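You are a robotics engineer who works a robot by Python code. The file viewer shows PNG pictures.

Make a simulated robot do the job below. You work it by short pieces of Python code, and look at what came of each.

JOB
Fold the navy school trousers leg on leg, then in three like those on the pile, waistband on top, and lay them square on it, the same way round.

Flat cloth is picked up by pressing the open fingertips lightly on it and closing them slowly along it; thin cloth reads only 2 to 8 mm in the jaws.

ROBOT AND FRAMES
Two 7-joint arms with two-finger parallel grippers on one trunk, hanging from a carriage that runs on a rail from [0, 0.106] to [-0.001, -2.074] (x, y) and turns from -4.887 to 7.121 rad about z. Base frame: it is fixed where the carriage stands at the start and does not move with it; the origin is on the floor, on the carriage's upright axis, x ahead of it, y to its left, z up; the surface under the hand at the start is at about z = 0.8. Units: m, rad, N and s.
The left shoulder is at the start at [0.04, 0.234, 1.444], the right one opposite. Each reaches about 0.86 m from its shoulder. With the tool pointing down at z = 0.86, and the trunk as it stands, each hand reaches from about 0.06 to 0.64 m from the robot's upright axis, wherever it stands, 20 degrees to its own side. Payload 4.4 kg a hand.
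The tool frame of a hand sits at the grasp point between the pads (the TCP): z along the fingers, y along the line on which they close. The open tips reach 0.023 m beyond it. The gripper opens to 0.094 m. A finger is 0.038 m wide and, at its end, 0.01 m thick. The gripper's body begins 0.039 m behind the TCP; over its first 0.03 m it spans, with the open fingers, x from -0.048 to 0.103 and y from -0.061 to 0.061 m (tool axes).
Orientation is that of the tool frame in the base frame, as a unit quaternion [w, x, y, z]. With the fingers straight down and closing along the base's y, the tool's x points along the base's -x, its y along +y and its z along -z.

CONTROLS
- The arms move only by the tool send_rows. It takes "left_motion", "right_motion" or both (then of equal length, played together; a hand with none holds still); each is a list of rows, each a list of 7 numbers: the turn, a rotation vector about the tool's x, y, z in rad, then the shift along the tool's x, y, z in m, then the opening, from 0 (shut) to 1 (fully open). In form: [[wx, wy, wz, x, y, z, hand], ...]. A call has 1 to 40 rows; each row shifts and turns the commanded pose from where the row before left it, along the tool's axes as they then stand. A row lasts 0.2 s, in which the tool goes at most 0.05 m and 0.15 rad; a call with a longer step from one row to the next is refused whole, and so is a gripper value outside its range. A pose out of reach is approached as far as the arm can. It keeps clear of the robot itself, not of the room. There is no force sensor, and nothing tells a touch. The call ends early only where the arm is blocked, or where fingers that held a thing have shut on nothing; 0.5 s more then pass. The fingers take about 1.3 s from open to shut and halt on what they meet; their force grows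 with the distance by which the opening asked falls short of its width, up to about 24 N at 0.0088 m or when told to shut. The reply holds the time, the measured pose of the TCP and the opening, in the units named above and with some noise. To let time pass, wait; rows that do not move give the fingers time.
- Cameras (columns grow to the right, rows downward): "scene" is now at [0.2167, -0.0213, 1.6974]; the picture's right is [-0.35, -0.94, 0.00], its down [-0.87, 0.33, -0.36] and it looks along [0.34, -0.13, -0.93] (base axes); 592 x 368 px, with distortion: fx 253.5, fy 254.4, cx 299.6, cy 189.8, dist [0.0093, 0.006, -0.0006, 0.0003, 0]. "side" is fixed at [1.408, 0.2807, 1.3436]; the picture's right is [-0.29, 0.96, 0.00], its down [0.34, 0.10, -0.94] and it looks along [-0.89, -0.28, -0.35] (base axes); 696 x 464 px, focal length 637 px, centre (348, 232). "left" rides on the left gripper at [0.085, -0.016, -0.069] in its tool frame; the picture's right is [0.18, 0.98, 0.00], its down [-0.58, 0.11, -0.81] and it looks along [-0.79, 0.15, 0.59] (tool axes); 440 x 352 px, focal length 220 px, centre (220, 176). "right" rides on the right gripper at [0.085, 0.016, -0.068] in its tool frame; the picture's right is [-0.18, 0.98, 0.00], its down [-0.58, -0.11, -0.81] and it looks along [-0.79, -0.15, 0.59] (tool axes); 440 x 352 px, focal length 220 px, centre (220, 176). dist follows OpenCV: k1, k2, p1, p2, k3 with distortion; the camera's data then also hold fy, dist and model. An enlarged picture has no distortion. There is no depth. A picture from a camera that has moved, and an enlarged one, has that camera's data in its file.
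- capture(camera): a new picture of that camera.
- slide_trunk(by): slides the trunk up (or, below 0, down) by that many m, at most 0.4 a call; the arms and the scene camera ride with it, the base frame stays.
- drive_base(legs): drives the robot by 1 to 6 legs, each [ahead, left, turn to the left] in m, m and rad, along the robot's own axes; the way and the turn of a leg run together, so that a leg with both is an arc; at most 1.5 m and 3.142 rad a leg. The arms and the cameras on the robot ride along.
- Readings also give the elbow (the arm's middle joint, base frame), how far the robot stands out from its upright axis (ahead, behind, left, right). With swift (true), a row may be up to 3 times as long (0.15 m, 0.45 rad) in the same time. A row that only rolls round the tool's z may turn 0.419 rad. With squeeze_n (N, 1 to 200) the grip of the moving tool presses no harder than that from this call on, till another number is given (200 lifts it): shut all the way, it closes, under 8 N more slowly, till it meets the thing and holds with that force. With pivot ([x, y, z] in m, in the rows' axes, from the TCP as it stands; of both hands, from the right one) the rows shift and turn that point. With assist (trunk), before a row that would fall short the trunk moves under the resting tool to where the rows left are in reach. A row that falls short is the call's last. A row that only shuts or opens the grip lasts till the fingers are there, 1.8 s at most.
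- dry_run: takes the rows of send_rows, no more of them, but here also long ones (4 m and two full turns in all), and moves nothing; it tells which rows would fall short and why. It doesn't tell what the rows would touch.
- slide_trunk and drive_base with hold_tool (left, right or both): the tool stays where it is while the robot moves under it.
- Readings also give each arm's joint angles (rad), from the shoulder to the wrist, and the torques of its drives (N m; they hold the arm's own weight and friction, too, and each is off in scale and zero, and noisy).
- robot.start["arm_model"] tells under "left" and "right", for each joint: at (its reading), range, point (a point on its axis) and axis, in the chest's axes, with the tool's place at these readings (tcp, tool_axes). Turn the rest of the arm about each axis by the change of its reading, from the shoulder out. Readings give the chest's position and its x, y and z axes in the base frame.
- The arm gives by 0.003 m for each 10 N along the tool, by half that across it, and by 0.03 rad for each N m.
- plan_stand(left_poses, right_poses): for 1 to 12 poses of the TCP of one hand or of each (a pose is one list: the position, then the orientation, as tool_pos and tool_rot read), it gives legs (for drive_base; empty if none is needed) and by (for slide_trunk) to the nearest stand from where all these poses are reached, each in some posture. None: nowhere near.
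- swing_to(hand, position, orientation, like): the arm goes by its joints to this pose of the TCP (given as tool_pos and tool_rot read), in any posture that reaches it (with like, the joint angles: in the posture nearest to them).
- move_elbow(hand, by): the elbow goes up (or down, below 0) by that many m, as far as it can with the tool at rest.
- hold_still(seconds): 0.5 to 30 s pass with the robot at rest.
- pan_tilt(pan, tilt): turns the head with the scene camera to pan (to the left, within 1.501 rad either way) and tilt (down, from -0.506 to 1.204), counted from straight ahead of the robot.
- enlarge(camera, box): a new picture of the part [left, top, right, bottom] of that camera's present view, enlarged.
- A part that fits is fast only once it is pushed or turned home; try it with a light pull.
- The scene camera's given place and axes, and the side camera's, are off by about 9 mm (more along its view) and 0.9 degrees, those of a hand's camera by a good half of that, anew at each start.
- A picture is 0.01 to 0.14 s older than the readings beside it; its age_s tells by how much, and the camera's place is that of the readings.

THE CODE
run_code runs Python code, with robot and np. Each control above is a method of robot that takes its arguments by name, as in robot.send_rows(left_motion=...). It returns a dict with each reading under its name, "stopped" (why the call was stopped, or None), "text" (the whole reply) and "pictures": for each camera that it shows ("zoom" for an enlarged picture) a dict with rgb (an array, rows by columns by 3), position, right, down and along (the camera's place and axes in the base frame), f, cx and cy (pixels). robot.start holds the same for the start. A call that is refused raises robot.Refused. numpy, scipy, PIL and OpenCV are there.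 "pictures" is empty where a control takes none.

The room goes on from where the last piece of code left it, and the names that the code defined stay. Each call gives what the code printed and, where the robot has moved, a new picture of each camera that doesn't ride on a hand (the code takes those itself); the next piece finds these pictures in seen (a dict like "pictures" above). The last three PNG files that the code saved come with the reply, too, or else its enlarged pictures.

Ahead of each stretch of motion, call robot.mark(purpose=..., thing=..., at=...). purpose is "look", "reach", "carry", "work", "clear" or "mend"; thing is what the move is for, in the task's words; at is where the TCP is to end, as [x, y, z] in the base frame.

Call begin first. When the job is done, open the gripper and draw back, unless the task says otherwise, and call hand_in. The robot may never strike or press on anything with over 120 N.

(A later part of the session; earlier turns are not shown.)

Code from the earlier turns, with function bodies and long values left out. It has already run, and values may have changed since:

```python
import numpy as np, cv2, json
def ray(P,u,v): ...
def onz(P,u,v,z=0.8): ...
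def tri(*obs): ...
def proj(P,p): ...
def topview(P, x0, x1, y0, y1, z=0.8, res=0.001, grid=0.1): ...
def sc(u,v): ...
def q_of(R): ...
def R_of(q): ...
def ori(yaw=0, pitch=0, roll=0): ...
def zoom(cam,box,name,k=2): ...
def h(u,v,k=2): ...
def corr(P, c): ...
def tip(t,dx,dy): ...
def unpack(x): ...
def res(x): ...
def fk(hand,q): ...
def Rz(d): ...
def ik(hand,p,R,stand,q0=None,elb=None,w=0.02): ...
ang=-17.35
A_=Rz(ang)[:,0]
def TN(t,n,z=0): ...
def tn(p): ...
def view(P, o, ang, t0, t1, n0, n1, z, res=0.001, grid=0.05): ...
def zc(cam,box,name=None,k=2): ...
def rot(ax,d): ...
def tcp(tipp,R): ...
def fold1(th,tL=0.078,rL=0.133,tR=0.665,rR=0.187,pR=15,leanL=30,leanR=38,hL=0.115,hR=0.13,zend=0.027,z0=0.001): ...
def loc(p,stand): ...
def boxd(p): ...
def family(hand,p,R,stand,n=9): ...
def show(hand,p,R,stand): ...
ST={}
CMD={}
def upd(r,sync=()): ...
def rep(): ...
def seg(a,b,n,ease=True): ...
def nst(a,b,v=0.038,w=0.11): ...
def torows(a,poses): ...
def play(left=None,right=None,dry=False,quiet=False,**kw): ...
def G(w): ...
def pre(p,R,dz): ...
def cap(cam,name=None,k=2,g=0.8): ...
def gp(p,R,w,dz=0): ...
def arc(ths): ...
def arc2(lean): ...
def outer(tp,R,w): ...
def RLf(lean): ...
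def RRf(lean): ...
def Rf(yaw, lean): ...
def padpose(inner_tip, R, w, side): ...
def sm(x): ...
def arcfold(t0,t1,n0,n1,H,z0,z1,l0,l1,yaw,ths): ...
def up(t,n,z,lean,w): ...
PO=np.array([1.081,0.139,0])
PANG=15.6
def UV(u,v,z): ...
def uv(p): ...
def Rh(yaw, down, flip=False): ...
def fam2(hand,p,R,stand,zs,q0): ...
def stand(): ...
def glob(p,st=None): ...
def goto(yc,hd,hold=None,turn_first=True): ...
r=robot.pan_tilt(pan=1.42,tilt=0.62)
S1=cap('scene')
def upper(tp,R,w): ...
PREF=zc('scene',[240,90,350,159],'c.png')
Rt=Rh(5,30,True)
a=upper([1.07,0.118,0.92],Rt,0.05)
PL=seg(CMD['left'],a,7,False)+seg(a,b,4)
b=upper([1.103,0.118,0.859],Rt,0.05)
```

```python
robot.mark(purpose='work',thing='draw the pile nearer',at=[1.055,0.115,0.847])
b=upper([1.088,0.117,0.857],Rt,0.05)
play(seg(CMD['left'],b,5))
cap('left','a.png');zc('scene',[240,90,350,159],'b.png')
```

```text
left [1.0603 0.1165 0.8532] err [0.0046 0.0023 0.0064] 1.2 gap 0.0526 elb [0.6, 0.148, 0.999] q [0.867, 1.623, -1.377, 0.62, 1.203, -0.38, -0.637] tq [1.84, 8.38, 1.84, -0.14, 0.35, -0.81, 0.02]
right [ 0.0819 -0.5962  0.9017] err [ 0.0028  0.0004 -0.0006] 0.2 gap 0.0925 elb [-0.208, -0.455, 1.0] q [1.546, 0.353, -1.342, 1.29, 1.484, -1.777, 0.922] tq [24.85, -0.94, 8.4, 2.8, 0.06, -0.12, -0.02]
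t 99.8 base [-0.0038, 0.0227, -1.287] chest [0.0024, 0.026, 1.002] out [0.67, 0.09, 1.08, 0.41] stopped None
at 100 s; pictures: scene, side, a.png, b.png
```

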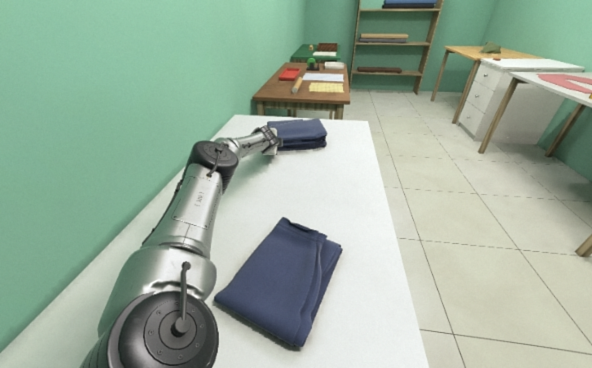

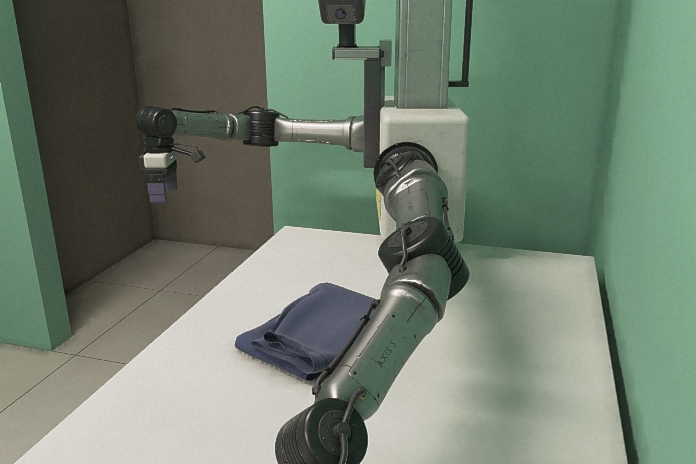

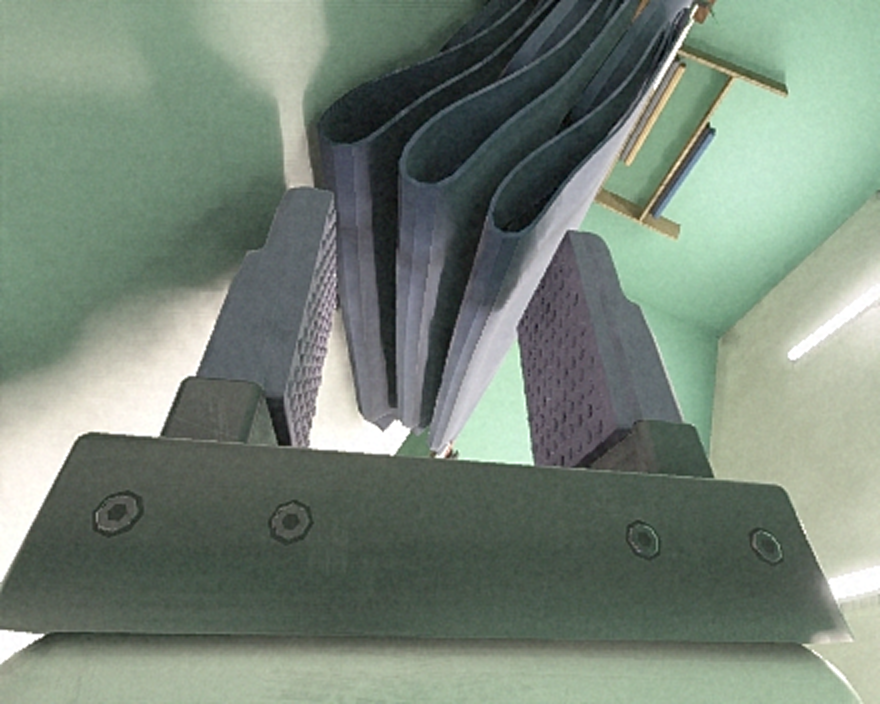

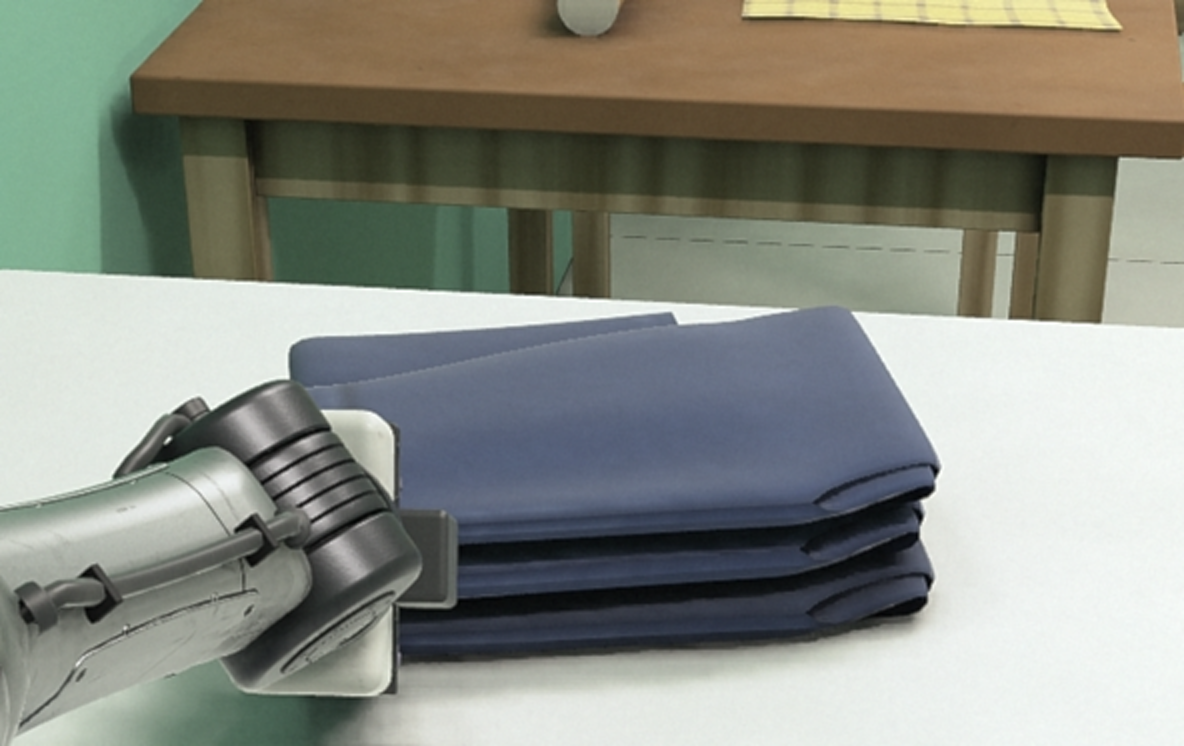

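```python
Lc=cap('left')
def handcam(p,R):
    P=dict(Lc);Rn=R_of(ST['left_tool_rot']);pn=np.array(ST['left_tool_pos']);D=R@Rn.T
    for k in['right','down','along']:P[k]=D@Lc[k]
    P['position']=np.array(p)+D@(Lc['position']-pn);return P
def ony(P,u,v,y):
    o,d=ray(P,u,v);return o+d*(y-o[1])/d[1]
Lb=handcam([1.0739,0.1171,0.8537],R_of(ST['left_tool_rot']))
La=handcam([1.071,0.1153,0.8611],Rt)
for n,a,b,c in [('top',(470,222),(493,238),(503,231)),('mid',(377,166),(399,188),(412,182)),('bot',(295,126),(314,147),(333,143))]:
    print(n,ony(La,*h(*a),0.139),ony(Lb,*h(*b),0.139),ony(Lc,*h(*c),0.139))
P2=zc('scene',[240,90,350,159])
for n,a,b,z in [('top nearR',(945,452),(941,466),0.859),('top crotch',(818,487),(814,503),0.855),('top farR',(850,293),(835,307),0.862),('top farL',(305,325),(292,347),0.853),('mid crotch',(804,538),(801,552),0.831),('bot crotch',(810,602),(808,614),0.808),('bot nearR',(938,570),(934,578),0.812),('ref desk',(1116,150),(1116,158),0.70)]:
    print(n,onz(PREF,*h(*a),z),(onz(P2,*h(*b),z)-onz(PREF,*h(*a),z)))
```

```text
top [1.0837 0.139  0.8557] [1.0882 0.139  0.8541] [1.0778 0.139  0.8545]
mid [1.0863 0.139  0.8301] [1.0888 0.139  0.8299] [1.0789 0.139  0.8305]
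bot [1.0852 0.139  0.8079] [1.0879 0.139  0.8072] [1.0785 0.139  0.8089]
top nearR [ 1.1705 -0.104   0.859 ] [-0.0051  0.0015  0.    ]
top crotch [ 1.1393 -0.056   0.855 ] [-0.0067  0.0011  0.    ]
top farR [ 1.3333 -0.0556  0.862 ] [-0.0075  0.0062  0.    ]
top farL [1.2853 0.1818 0.853 ] [-0.0163  0.002   0.    ]
mid crotch [ 1.1439 -0.0511  0.831 ] [-0.0047  0.0009  0.    ]
bot crotch [ 1.1345 -0.0552  0.808 ] [-0.0027  0.0007  0.    ]
bot nearR [ 1.1621 -0.1047  0.812 ] [0.0007 0.0018 0.    ]
ref desk [ 2.0795 -0.2     0.7   ] [-0.      0.0001  0.    ]
at 100 s; pictures: 182_zoom.png
```

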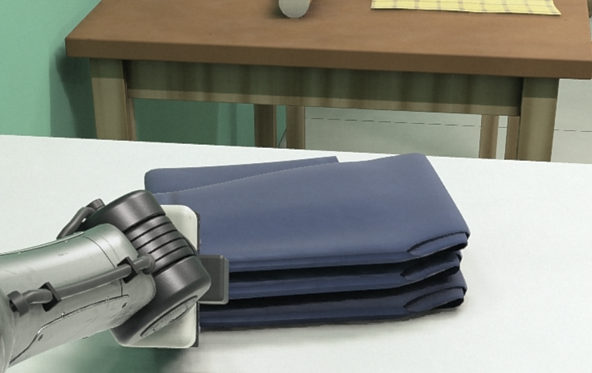

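```python
robot.mark(purpose='work',thing='draw the pile into reach',at=[1.01,0.127,0.845])
a=upper([1.083,0.118,0.854],Rt,0.052);b=upper([1.040,0.131,0.854],Rt,0.052)
play(seg(CMD['left'],a,1)+seg(a,b,5))
Lc=cap('left','a.png');P2=zc('scene',[240,90,350,159],'b.png')
```

```text
left [1.0138 0.1289 0.8514] err [0.0066 0.0008 0.0084] 1.6 gap 0.0555 elb [0.577, 0.206, 1.044] q [0.888, 1.831, -1.515, 1.035, 0.789, -0.433, -0.084] tq [-2.85, 7.84, 0.19, 1.17, 0.97, -0.55, 0.01]
right [ 0.0829 -0.5968  0.9019] err [ 0.0038 -0.0002 -0.0004] 0.2 gap 0.0925 elb [-0.208, -0.455, 0.999] q [1.546, 0.353, -1.34, 1.288, 1.484, -1.778, 0.922] tq [25.83, -1.11, 9.33, 1.96, 0.12, -0.18, 0.07]
t 101.5 base [-0.0038, 0.0227, -1.287] chest [0.0034, 0.0255, 1.0009] out [0.67, 0.09, 1.04, 0.41] stopped None
at 101 s; pictures: scene, side, a.png, b.png
```

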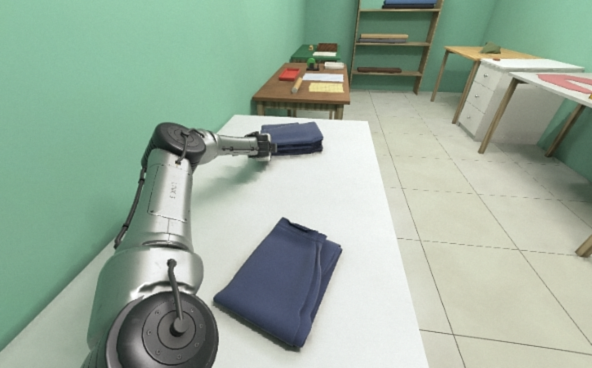

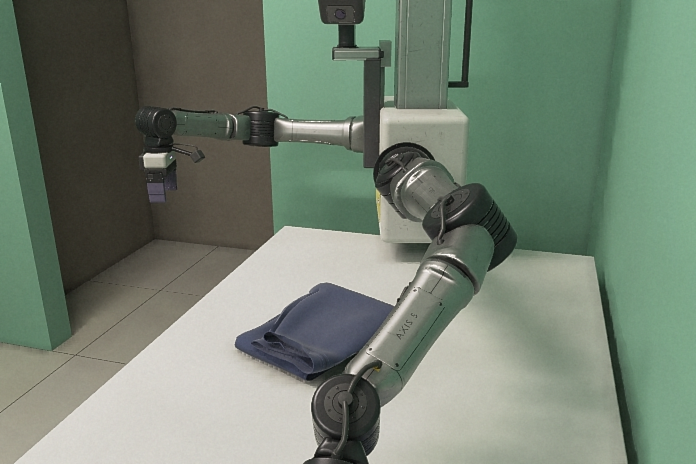

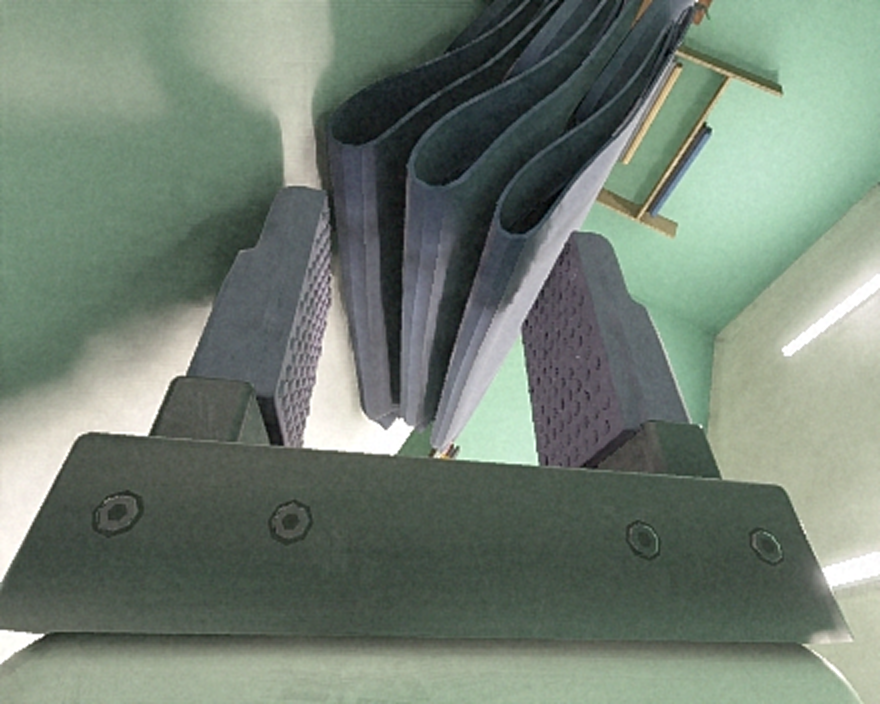

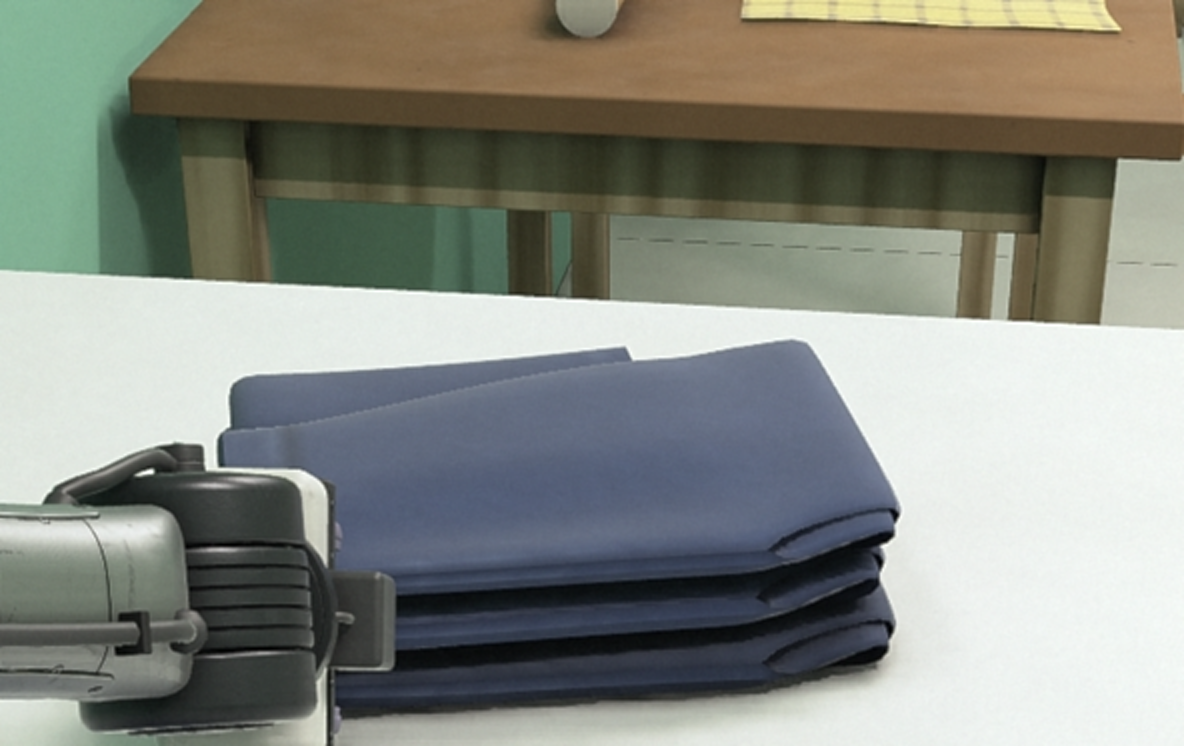

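```python
FE={'crotch':((818,487),0.855),'nearR':((945,452),0.859),'hem':((688,297),0.8535),'waistfar':((294,367),0.864),'botcrotch':((810,602),0.808)}
REF={k:onz(PREF,*h(*v[0]),v[1]) for k,v in FE.items()}
def pilepose(P,obs):
    A=np.array([REF[k][:2] for k in obs]);B=np.array([onz(P,*h(*obs[k]),FE[k][1])[:2] for k in obs])
    a=A-A.mean(0);b=B-B.mean(0);th=np.arctan2((a[:,0]*b[:,1]-a[:,1]*b[:,0]).sum(),(a*b).sum());Rr=Rz(np.degrees(th))[:2,:2]
    t=B.mean(0)-Rr@A.mean(0);o=Rr@PO[:2]+t;c0=UV(0.125,0.105,0)[:2]
    print('turn %.1f corner %s centre shift %s resid %s'%(np.degrees(th),o,Rr@c0+t-c0,np.linalg.norm(A@Rr.T+t-B,axis=1)))
    return np.array([o[0],o[1],0]),PANG+np.degrees(th)
print(REF)
pilepose(P2,{'crotch':(770,551),'nearR':(900,512),'hem':(627,347),'waistfar':(219,432),'botcrotch':(767,663)})
```

```text
{'crotch': array([ 1.1393, -0.056 ,  0.855 ]), 'nearR': array([ 1.1705, -0.104 ,  0.859 ]), 'hem': array([1.3414, 0.0178, 0.8535]), 'waistfar': array([1.2097, 0.1684, 0.864 ]), 'botcrotch': array([ 1.1345, -0.0552,  0.808 ])}
turn 2.4 corner [1.0226 0.1491] centre shift [-0.0546  0.016 ] resid [0.0015 0.002  0.0013 0.0016 0.0041]
at 101 s; pictures: none, as the robot has not moved
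```

```python
PO2,PA2=np.array([1.0226,0.1491,0]),18.0
def UV2(u,v,z,o=None,a=None):
    o=PO2 if o is None else o;a=PA2 if a is None else a
    return o-u*Rz(a)[:,1]+v*Rz(a)[:,0]+np.array([0,0,z])
Rt2=Rh(18,30,True)
a=upper([1.040,0.128,0.878],Rt,0.052);b=upper(UV2(0.124,0.012,0.878),Rt2,0.052);c=upper(UV2(0.124,0.020,0.868),Rt2,0.052);d=upper(UV2(0.124,0.018,0.855),Rt2,0.052)
PL=seg(CMD['left'],a,2,False)+seg(a,b,4,False)+seg(b,c,1)+seg(c,d,2)
r=play(PL,dry=True)
if 'every row' in r['text']:
    play(PL);Lc=cap('left','a.png')
```

```text
DRY: every row is in reach
left [1.0473 0.0255 0.8518] err [ 0.0006 -0.0011  0.0078] 1.6 gap 0.0545 elb [0.608, 0.097, 0.973] q [0.941, 1.464, -1.101, 0.663, 0.639, -0.81, -0.288] tq [2.79, 6.41, 1.11, -1.67, 1.2, -0.22, -0.05]
right [ 0.0804 -0.5972  0.9019] err [ 0.0013 -0.0006 -0.0004] 0.0 gap 0.0925 elb [-0.208, -0.455, 1.0] q [1.546, 0.353, -1.342, 1.288, 1.484, -1.777, 0.922] tq [24.81, -0.33, 9.37, 2.78, 0.11, -0.13, -0.05]
t 103.6 base [-0.0038, 0.0226, -1.287] chest [0.001, 0.0252, 1.0012] out [0.67, 0.09, 1.04, 0.41] stopped None
at 104 s; pictures: scene, side, a.png
```

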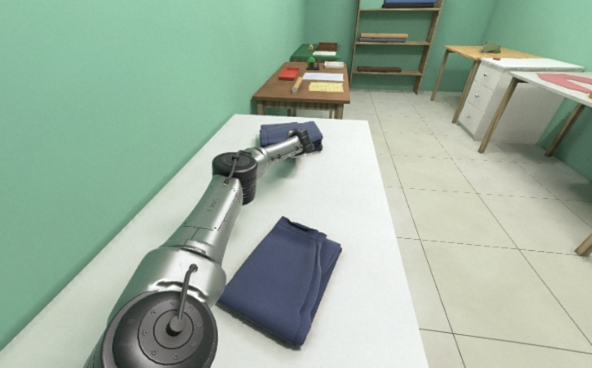

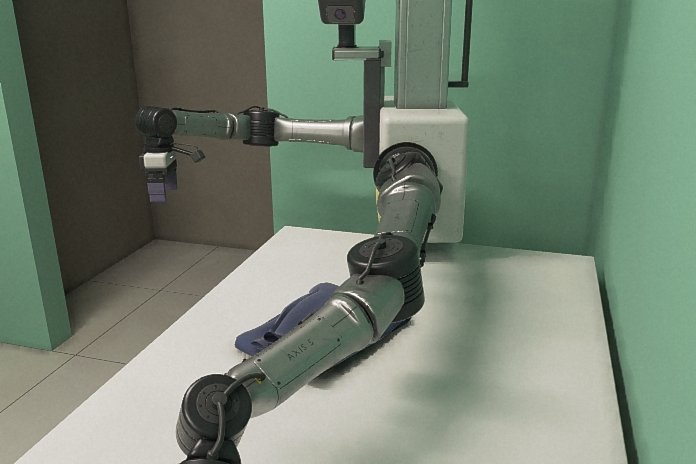

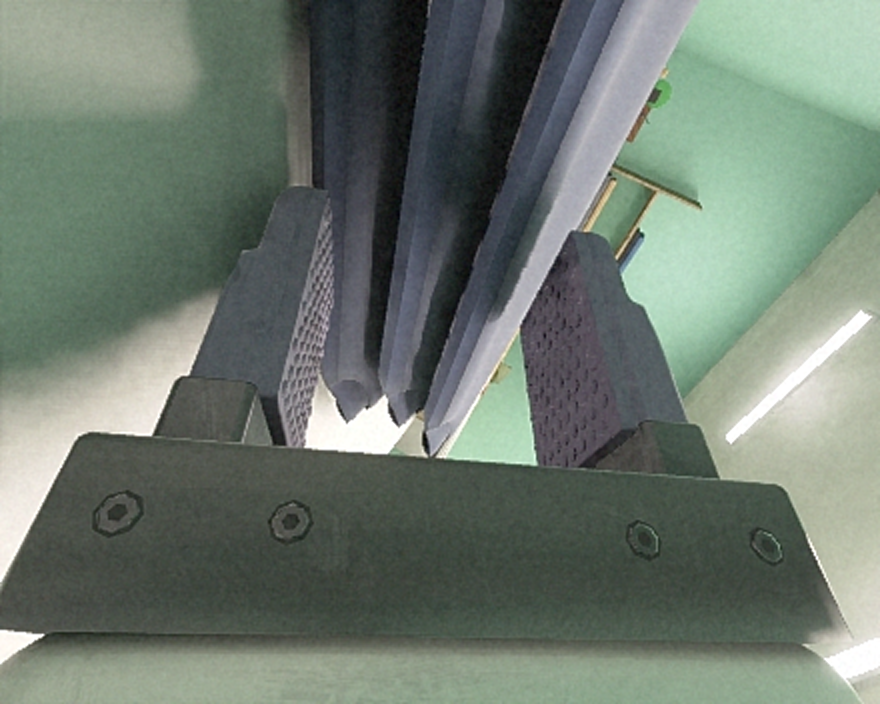

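```python
tp0=UV2(0.124,0.018,0.855);tp1=np.array([0.788,-0.030,0.855])
e=upper(tp1,Rh(15,30,True),0.052)
PL=seg(CMD['left'],e,16)
r=play(PL,dry=True)
if 'every row' in r['text']:
    robot.mark(purpose='work',thing='draw the pile into reach',at=[float(x) for x in e[0]])
    play(PL);Lc=cap('left','a.png');P2=zc('scene',[240,115,380,203],'b.png')
```

```text
DRY: every row is in reach
left [ 0.7626 -0.0388  0.8514] err [ 0.0064 -0.0003  0.0074] 1.9 gap 0.0559 elb [0.569, 0.212, 1.07] q [0.803, 1.894, -1.234, 2.068, 0.536, -1.511, 0.497] tq [-1.45, 5.74, 2.17, 3.29, 1.65, 0.92, 0.04]
right [ 0.082  -0.5964  0.9018] err [ 0.0029  0.0002 -0.0005] 0.2 gap 0.0925 elb [-0.208, -0.455, 0.999] q [1.55, 0.353, -1.34, 1.288, 1.485, -1.78, 0.922] tq [24.73, -1.06, 9.2, 2.32, 0.03, -0.13, 0.04]
t 107.3 base [-0.0038, 0.0227, -1.287] chest [0.0025, 0.0258, 0.9997] out [0.67, 0.09, 0.75, 0.41] stopped None
at 107 s; pictures: scene, side, a.png, b.png
```

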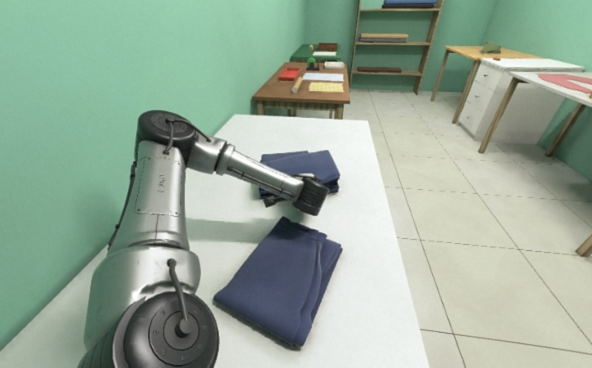

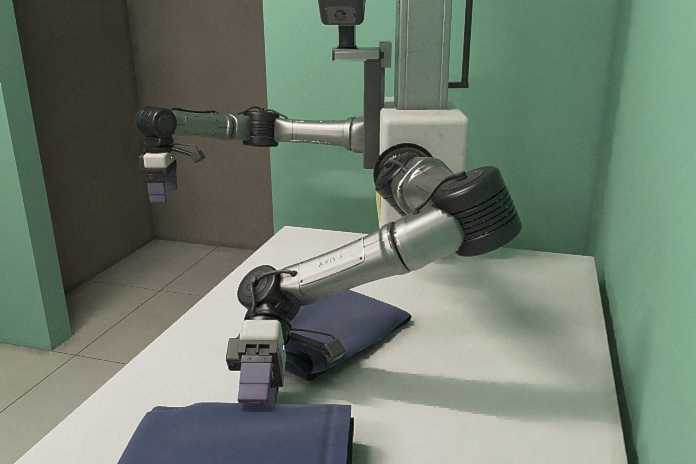

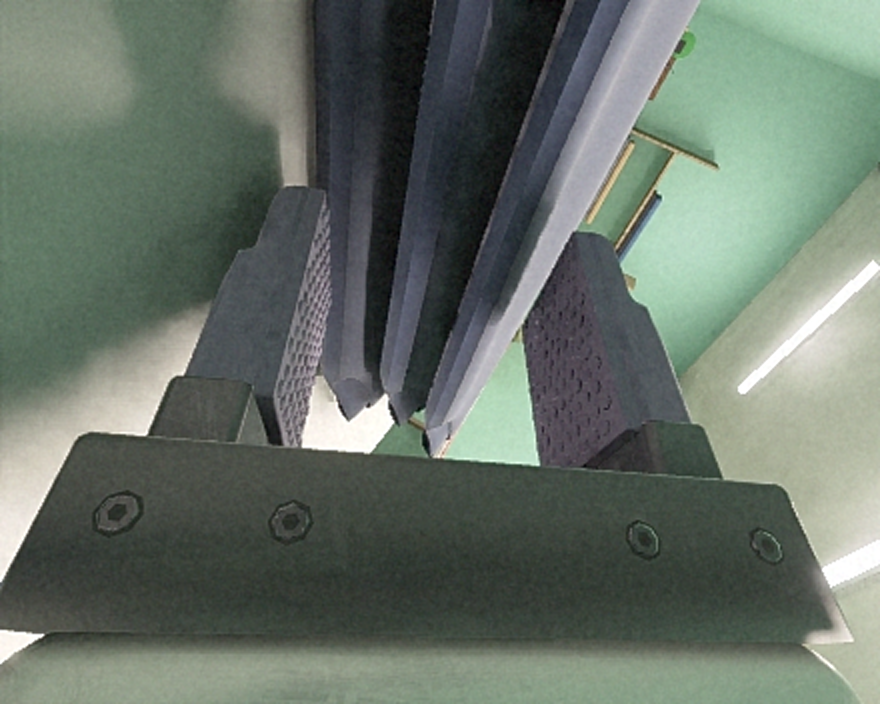

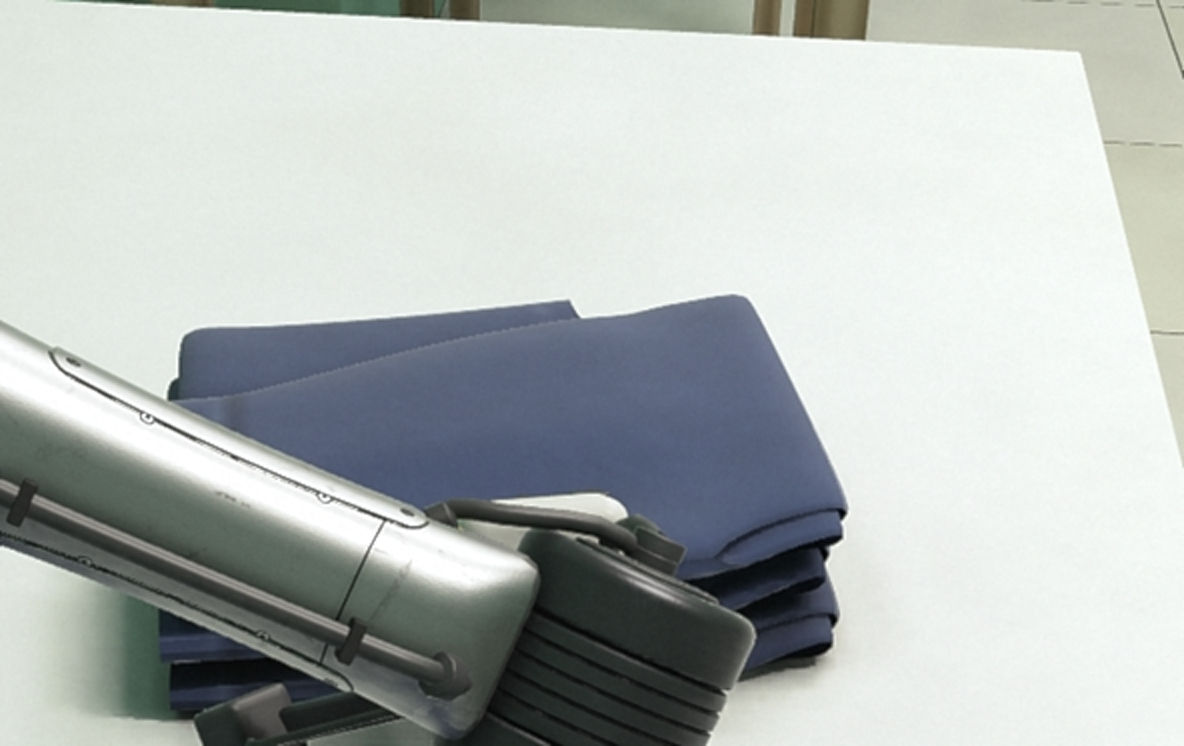

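```python
PO2,PA2=pilepose(P2,{'crotch':(718,556),'nearR':(847,511),'hem':(569,301),'waistfar':(167,402)})
Zd=zc('side',[100,370,380,464],'a.png')
def Rp(lean,yaw=0,flip=True): return Rh(ang+yaw,90+lean,flip)
print(Rp(20)[:,1],Rp(20)[:,2],A_)
NB=-0.125
def chain(flip):
    dy=PA2-90-(ang+180)+360
    K=[('pre',TN(0.505,NB,0.06),Rp(15,0,flip)),('shut',TN(0.48,NB,0.013),Rp(38,0,flip)),('lift1',TN(0.42,NB,0.14),Rp(15,0,flip)),('lift2',TN(0.44,NB,0.25),Rp(0,20,flip)),
       ('carry',[0.72,-0.08,1.10],Rp(15,70,flip)),('touch',UV2(0.235,0.10,1.085),Rp(35,dy,flip)),('mid',UV2(0.13,0.10,0.99),Rp(55,dy,flip)),('end',UV2(0.045,0.10,0.893),Rp(75,dy,flip)),('out',UV2(-0.02,0.10,0.893),Rp(75,dy,flip))]
    return K
for st in [(-0.035,-73.6,1.0),(-0.035,-73.6,1.1)]:
  for flip in [True,False]:
    print(st,flip);q=np.array(ST['left_joint angles'])
    if not flip: q[6]-=2.5
    for n,p,R in chain(flip):
        P=tcp(p,R);w=P-0.162*R[:,2]
        q,er,ea,pts=ik('left',P,R,st,q0=q,elb=(w[2]+st[2])/2+0.1,w=0.01);print(' ',n,q.round(2),round(er,4),round(ea,1),'elbow',pts[3].round(2))
```

```text
turn 0.4 corner [0.7442 0.0862] centre shift [-0.3361 -0.0518] resid [0.0013 0.0011 0.0027 0.001 ]
[ 0.8969 -0.2802 -0.342 ] [-0.3265  0.102  -0.9397] [ 0.9545 -0.2982 -0.    ]
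(-0.035, -73.6, 1.0) True
  pre [ 1.04  2.09 -1.18  2.04  1.98 -1.54 -0.63] 0.0 0.0 elbow [0.52 0.22 1.09]
  shut [ 0.95  1.97 -1.31  1.89  2.2  -1.63 -0.74] 0.0 0.0 elbow [0.55 0.18 1.07]
  lift1 [ 0.96  2.33 -0.94  2.27  2.21 -1.57 -0.56] 0.0 0.0 elbow [0.46 0.25 1.15]
  lift2 [ 0.83  2.52 -0.63  2.16  2.29 -1.56 -0.31] 0.0 0.0 elbow [0.4  0.25 1.22]
  carry [ 0.42  2.34 -0.63  1.36  2.52 -1.63  0.06] 0.0 0.0 elbow [0.49 0.15 1.24]
  touch [-0.03  2.11 -0.55  0.67  2.86 -1.36  0.53] 0.0 0.0 elbow [0.56 0.06 1.18]
  mid [ 0.93  2.13 -1.26  1.15  2.86 -1.02  0.31] 0.0 0.0 elbow [0.52 0.22 1.11]
  end [ 1.68  2.23 -1.73  1.15  2.86 -1.08  0.03] 0.0 0.0 elbow [0.48 0.28 0.97]
  out [ 1.68  2.3  -1.71  1.07  2.86 -1.22 -0.  ] 0.0 0.0 elbow [0.46 0.29 0.97]
(-0.035, -73.6, 1.0) False
  pre [-0.11  2.57 -1.    2.04 -0.3   0.83 -1.42] 0.0 0.0 elbow [0.47 0.01 1.3 ]
  shut [ 0.3   2.1  -1.    1.89 -0.7   1.37 -0.99] 0.0 0.0 elbow [0.55 0.12 1.16]
  lift1 [ 0.84  2.39 -0.92  2.27 -0.89  1.47 -0.63] 0.0 0.0 elbow [0.45 0.24 1.19]
  lift2 [ 0.81  2.54 -0.64  2.16 -0.84  1.54 -0.33] 0.0 0.0 elbow [0.4  0.25 1.22]
  carry [ 0.41  2.34 -0.64  1.36 -0.61  1.62  0.05] 0.0 0.0 elbow [0.48 0.15 1.24]
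  touch [-0.03  2.12 -0.56  0.67 -0.27  1.36  0.52] 0.0 0.0 elbow [0.56 0.05 1.18]
  mid [ 0.72  2.17 -1.29  1.15  0.01  1.    0.15] 0.0 0.0 elbow [0.52 0.2  1.15]
  end [ 1.25  2.18 -1.83  1.15  0.3   1.08 -0.3 ] 0.0 0.0 elbow [0.5  0.26 1.05]
  out [ 1.23  2.23 -1.92  1.07  0.37  1.23 -0.35] 0.0 0.0 elbow [0.48 0.27 1.06]
(-0.035, -73.6, 1.1) True
  pre [ 1.11  2.01 -1.48  2.03  1.82 -1.33 -0.63] 0.0 0.0 elbow [0.54 0.2  1.16]
  shut [ 1.08  1.85 -1.64  1.82  2.1  -1.45 -0.8 ] 0.0 0.0 elbow [0.57 0.16 1.13]
  lift1 [ 1.08  2.22 -1.28  2.34  1.95 -1.42 -0.5 ] 0.0 0.0 elbow [0.49 0.25 1.2 ]
  lift2 [ 0.96  2.39 -0.89  2.33  2.05 -1.44 -0.18] 0.0 0.0 elbow [0.44 0.26 1.26]
  carry [ 0.62  2.21 -0.8   1.55  2.34 -1.48  0.16] 0.0 0.0 elbow [0.51 0.18 1.28]
  touch [ 0.25  1.99 -0.68  0.93  2.64 -1.14  0.58] 0.0 0.0 elbow [0.57 0.1  1.24]
  mid [ 1.15  2.07 -1.54  1.19  2.86 -0.91  0.19] 0.0 0.0 elbow [0.53 0.22 1.16]
  end [ 1.91  2.22 -2.    1.03  2.86 -1.09 -0.13] 0.0 0.0 elbow [0.49 0.26 1.02]
  out [ 1.89  2.28 -1.96  0.95  2.86 -1.24 -0.17] 0.0 0.0 elbow [0.47 0.28 1.02]
(-0.035, -73.6, 1.1) False
  pre [-0.51  2.49 -0.96  2.03  0.12  0.57 -1.8 ] 0.0 0.0 elbow [ 0.52 -0.09  1.34]
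  shut [-1.06  2.54 -0.88  1.82  0.51  1.04 -2.14] 0.0 0.0 elbow [ 0.53 -0.2   1.23]
  lift1 [ 0.08  2.57 -1.06  2.34 -0.59  0.7  -1.13] 0.0 0.0 elbow [0.45 0.06 1.4 ]
  lift2 [ 0.73  2.55 -0.88  2.33 -0.99  1.21 -0.32] 0.0 0.0 elbow [0.41 0.23 1.33]
  carry [ 0.55  2.25 -0.81  1.55 -0.73  1.43  0.1 ] 0.0 0.0 elbow [0.5  0.17 1.3 ]
  touch [ 0.21  2.01 -0.7   0.93 -0.44  1.13  0.56] 0.0 0.0 elbow [0.57 0.1  1.24]
  mid [ 0.94  2.08 -1.52  1.19 -0.03  0.89  0.04] 0.0 0.0 elbow [0.53 0.21 1.19]
  end [ 1.53  2.1  -2.15  1.03  0.32  1.1  -0.44] 0.0 0.0 elbow [0.51 0.25 1.09]
  out [ 1.48  2.13 -2.24  0.95  0.42  1.26 -0.5 ] 0.0 0.0 elbow [0.5  0.26 1.1 ]
at 107 s; pictures: a.png
```

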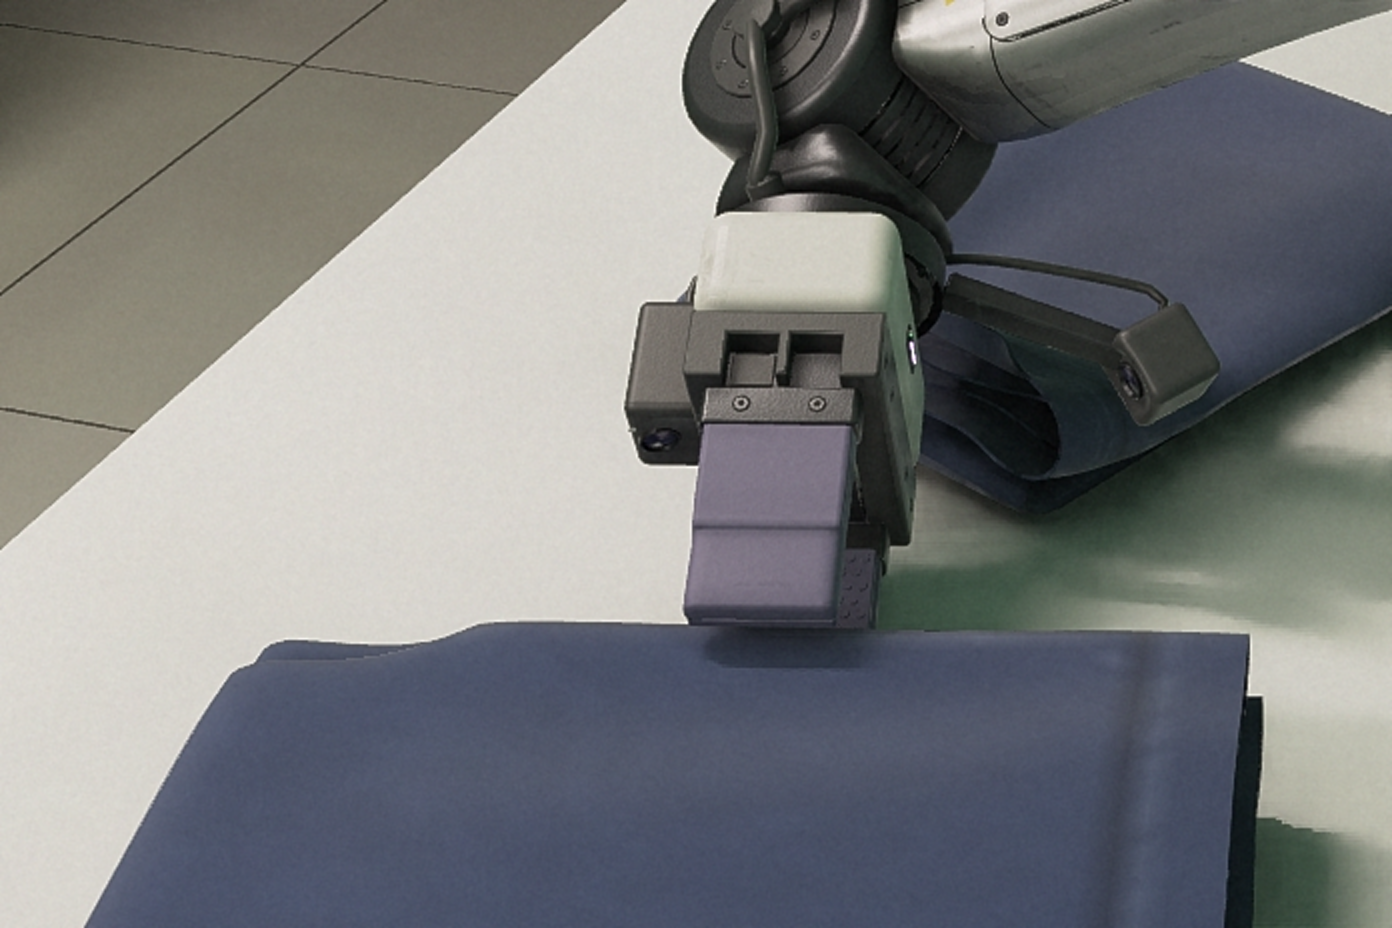

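```python
up0=upper(tp1+np.array([0,0,0.03]),Rh(15,30,True),0.06);up1=[np.array([0.70,-0.06,0.96]),Rh(0,70,True),G(0.08)]
for dyc in [0,0.06]:
    PL=[up0,up1]+[[tcp(p,R)+np.array([0,dyc,0]),R,0.5] for n,p,R in chain(True)]
    print(dyc);play(PL,dry=True)
```

```text
0
DRY: every row is in reach
0.06
DRY: every row is in reach
at 107 s; pictures: scene, side
```

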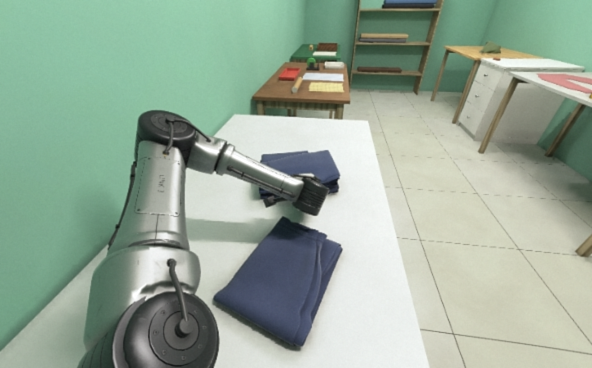

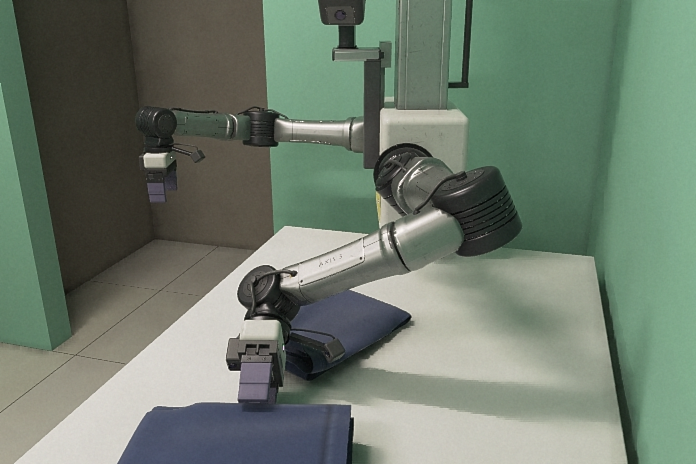

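```python
TP=0.467
up0=upper(tp1+np.array([0.002,0,0.028]),Rh(15,32,True),0.056)
up1=[np.array([0.70,-0.055,0.915]),Rh(2,62,True),G(0.075)]
preP=padpose(TN(TP,NB,0.075),Rp(15),0.080,+1)
preP2=padpose(TN(TP,NB,0.058),Rp(15),0.080,+1)
PL=seg(CMD['left'],up0,2,False)+seg(up0,up1,5,False)+seg(up1,preP,7,False)+seg(preP,preP2,2)
r=play(PL,dry=True)
if 'every row' in r['text']:
    robot.mark(purpose='reach',thing='waistband end of the folded navy trousers',at=[float(x) for x in preP2[0]])
    play(PL);Lc=cap('left','a.png');Zh=zc('side',[190,260,430,420],'b.png');P2=zc('scene',[240,130,380,218],'c.png')
```

```text
DRY: every row is in reach
left [ 0.6099 -0.0684  0.8687] err [ 0.0009  0.0005 -0.0012] 0.2 gap 0.0808 elb [0.56, 0.231, 1.068] q [1.0, 1.92, -1.107, 1.99, 1.939, -1.552, -0.506] tq [4.36, 8.41, 7.64, -0.75, 0.28, -0.03, -0.03]
right [ 0.0791 -0.5965  0.9017] err [ 0.      0.0001 -0.0006] 0.0 gap 0.0925 elb [-0.208, -0.455, 1.0] q [1.548, 0.353, -1.34, 1.288, 1.484, -1.778, 0.922] tq [24.66, -1.17, 8.75, 2.17, 0.13, -0.01, -0.02]
t 111.4 base [-0.0038, 0.0227, -1.287] chest [-0.0002, 0.0257, 1.001] out [0.67, 0.1, 0.67, 0.41] stopped None
at 111 s; pictures: scene, side, a.png, b.png, c.png
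```

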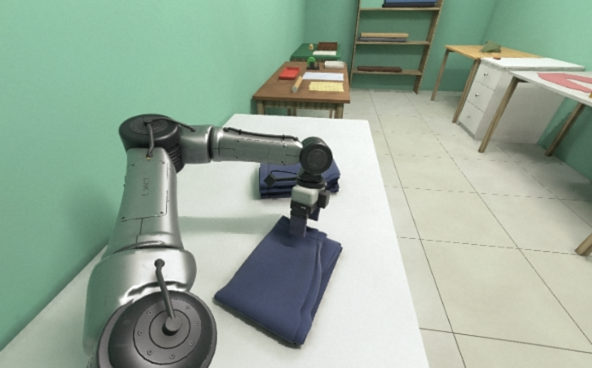

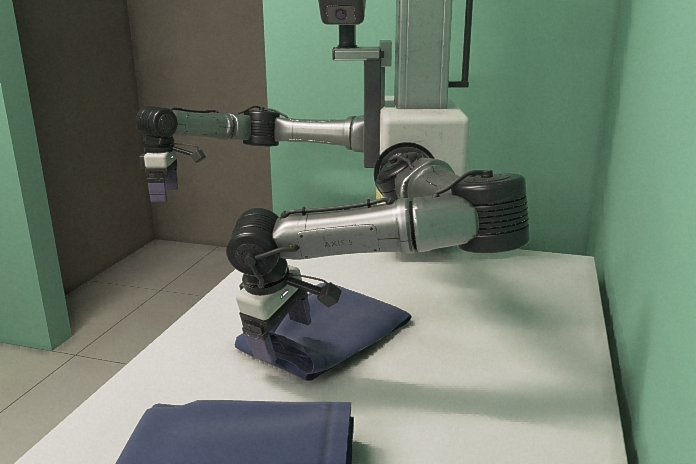

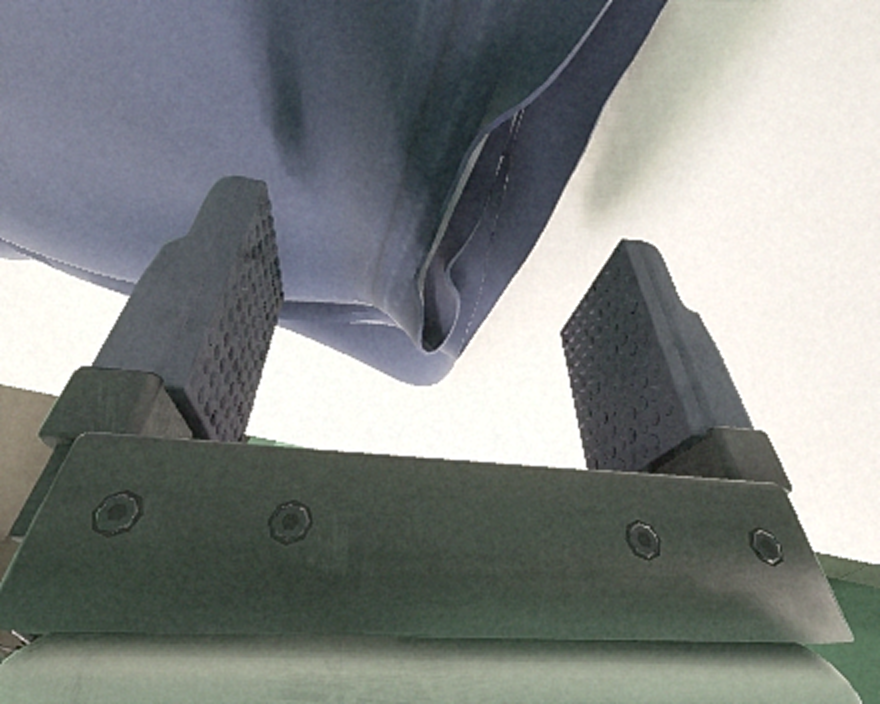

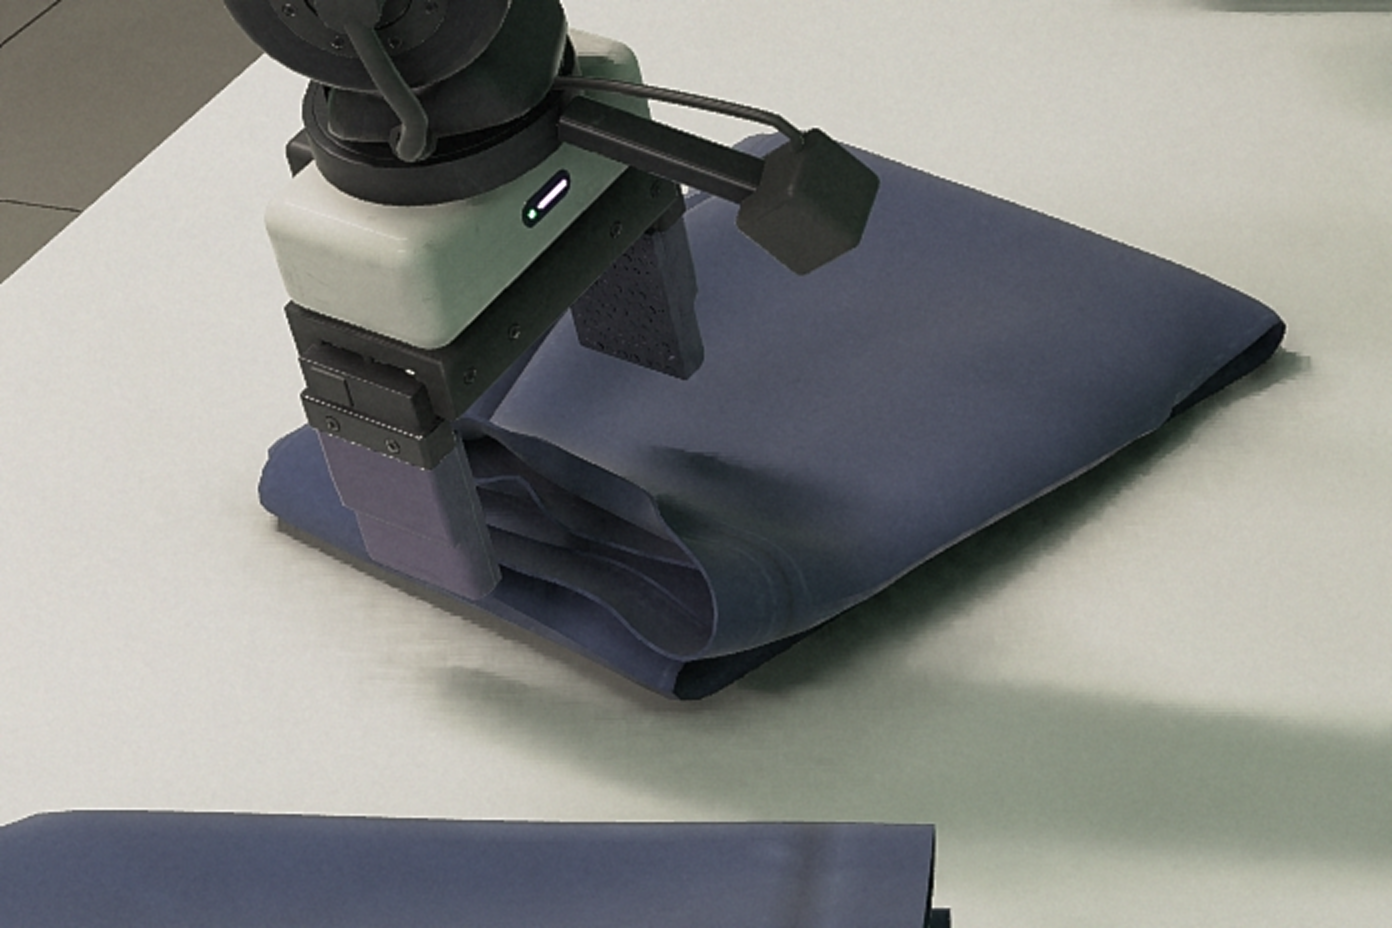

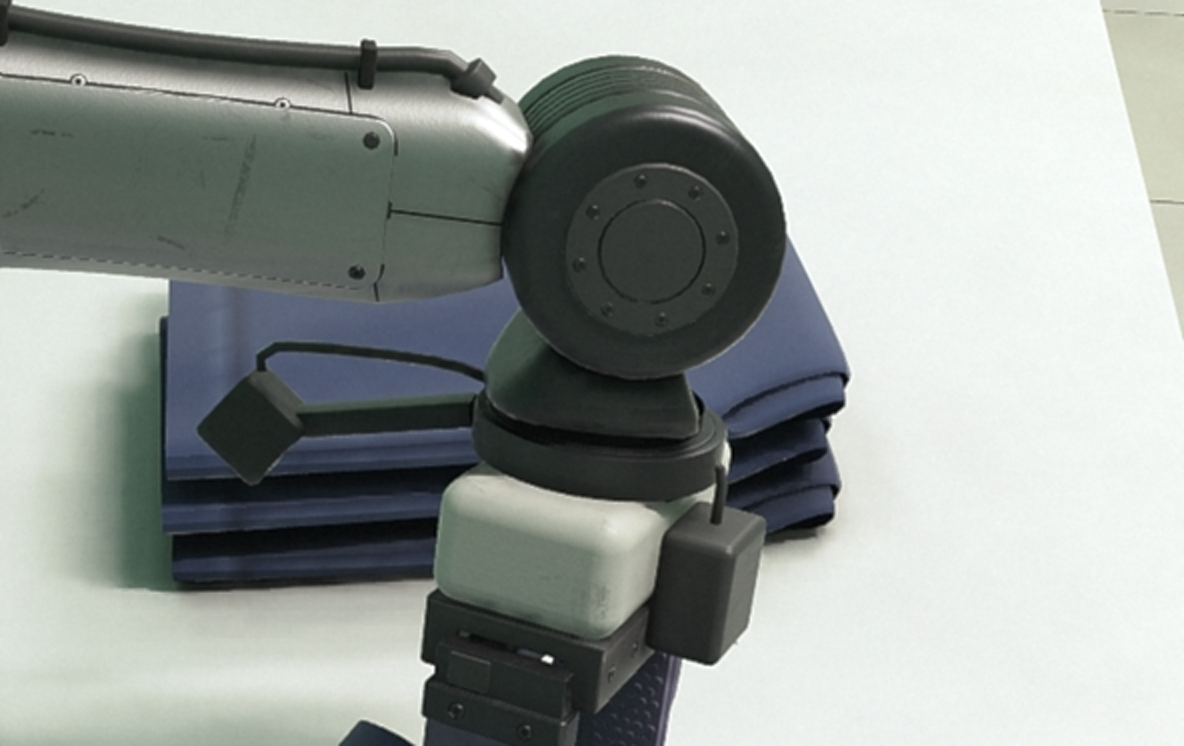

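```python
dn=padpose(TN(TP,NB,0.0165),Rp(12),0.078,+1)
play(seg(CMD['left'],dn,5));Lc=cap('left','a.png');Zh=zc('side',[190,260,430,420],'b.png')
```

```text
left [ 0.6082 -0.0682  0.8328] err [0.0007 0.0002 0.0019] 0.3 gap 0.0768 elb [0.561, 0.23, 1.068] q [0.97, 1.922, -1.183, 2.03, 1.855, -1.417, -0.492] tq [0.29, 7.42, 4.4, -0.93, -0.29, 0.14, 0.12]
right [ 0.0795 -0.5964  0.9018] err [ 0.0004  0.0002 -0.0005] 0.0 gap 0.0925 elb [-0.208, -0.455, 1.0] q [1.546, 0.353, -1.342, 1.288, 1.484, -1.778, 0.922] tq [24.37, -0.66, 8.94, 2.2, 0.05, -0.11, 0.02]
t 112.7 base [-0.0038, 0.0227, -1.287] chest [0.0001, 0.0258, 1.0013] out [0.67, 0.1, 0.67, 0.41] stopped None
at 113 s; pictures: scene, side, a.png, b.png
```

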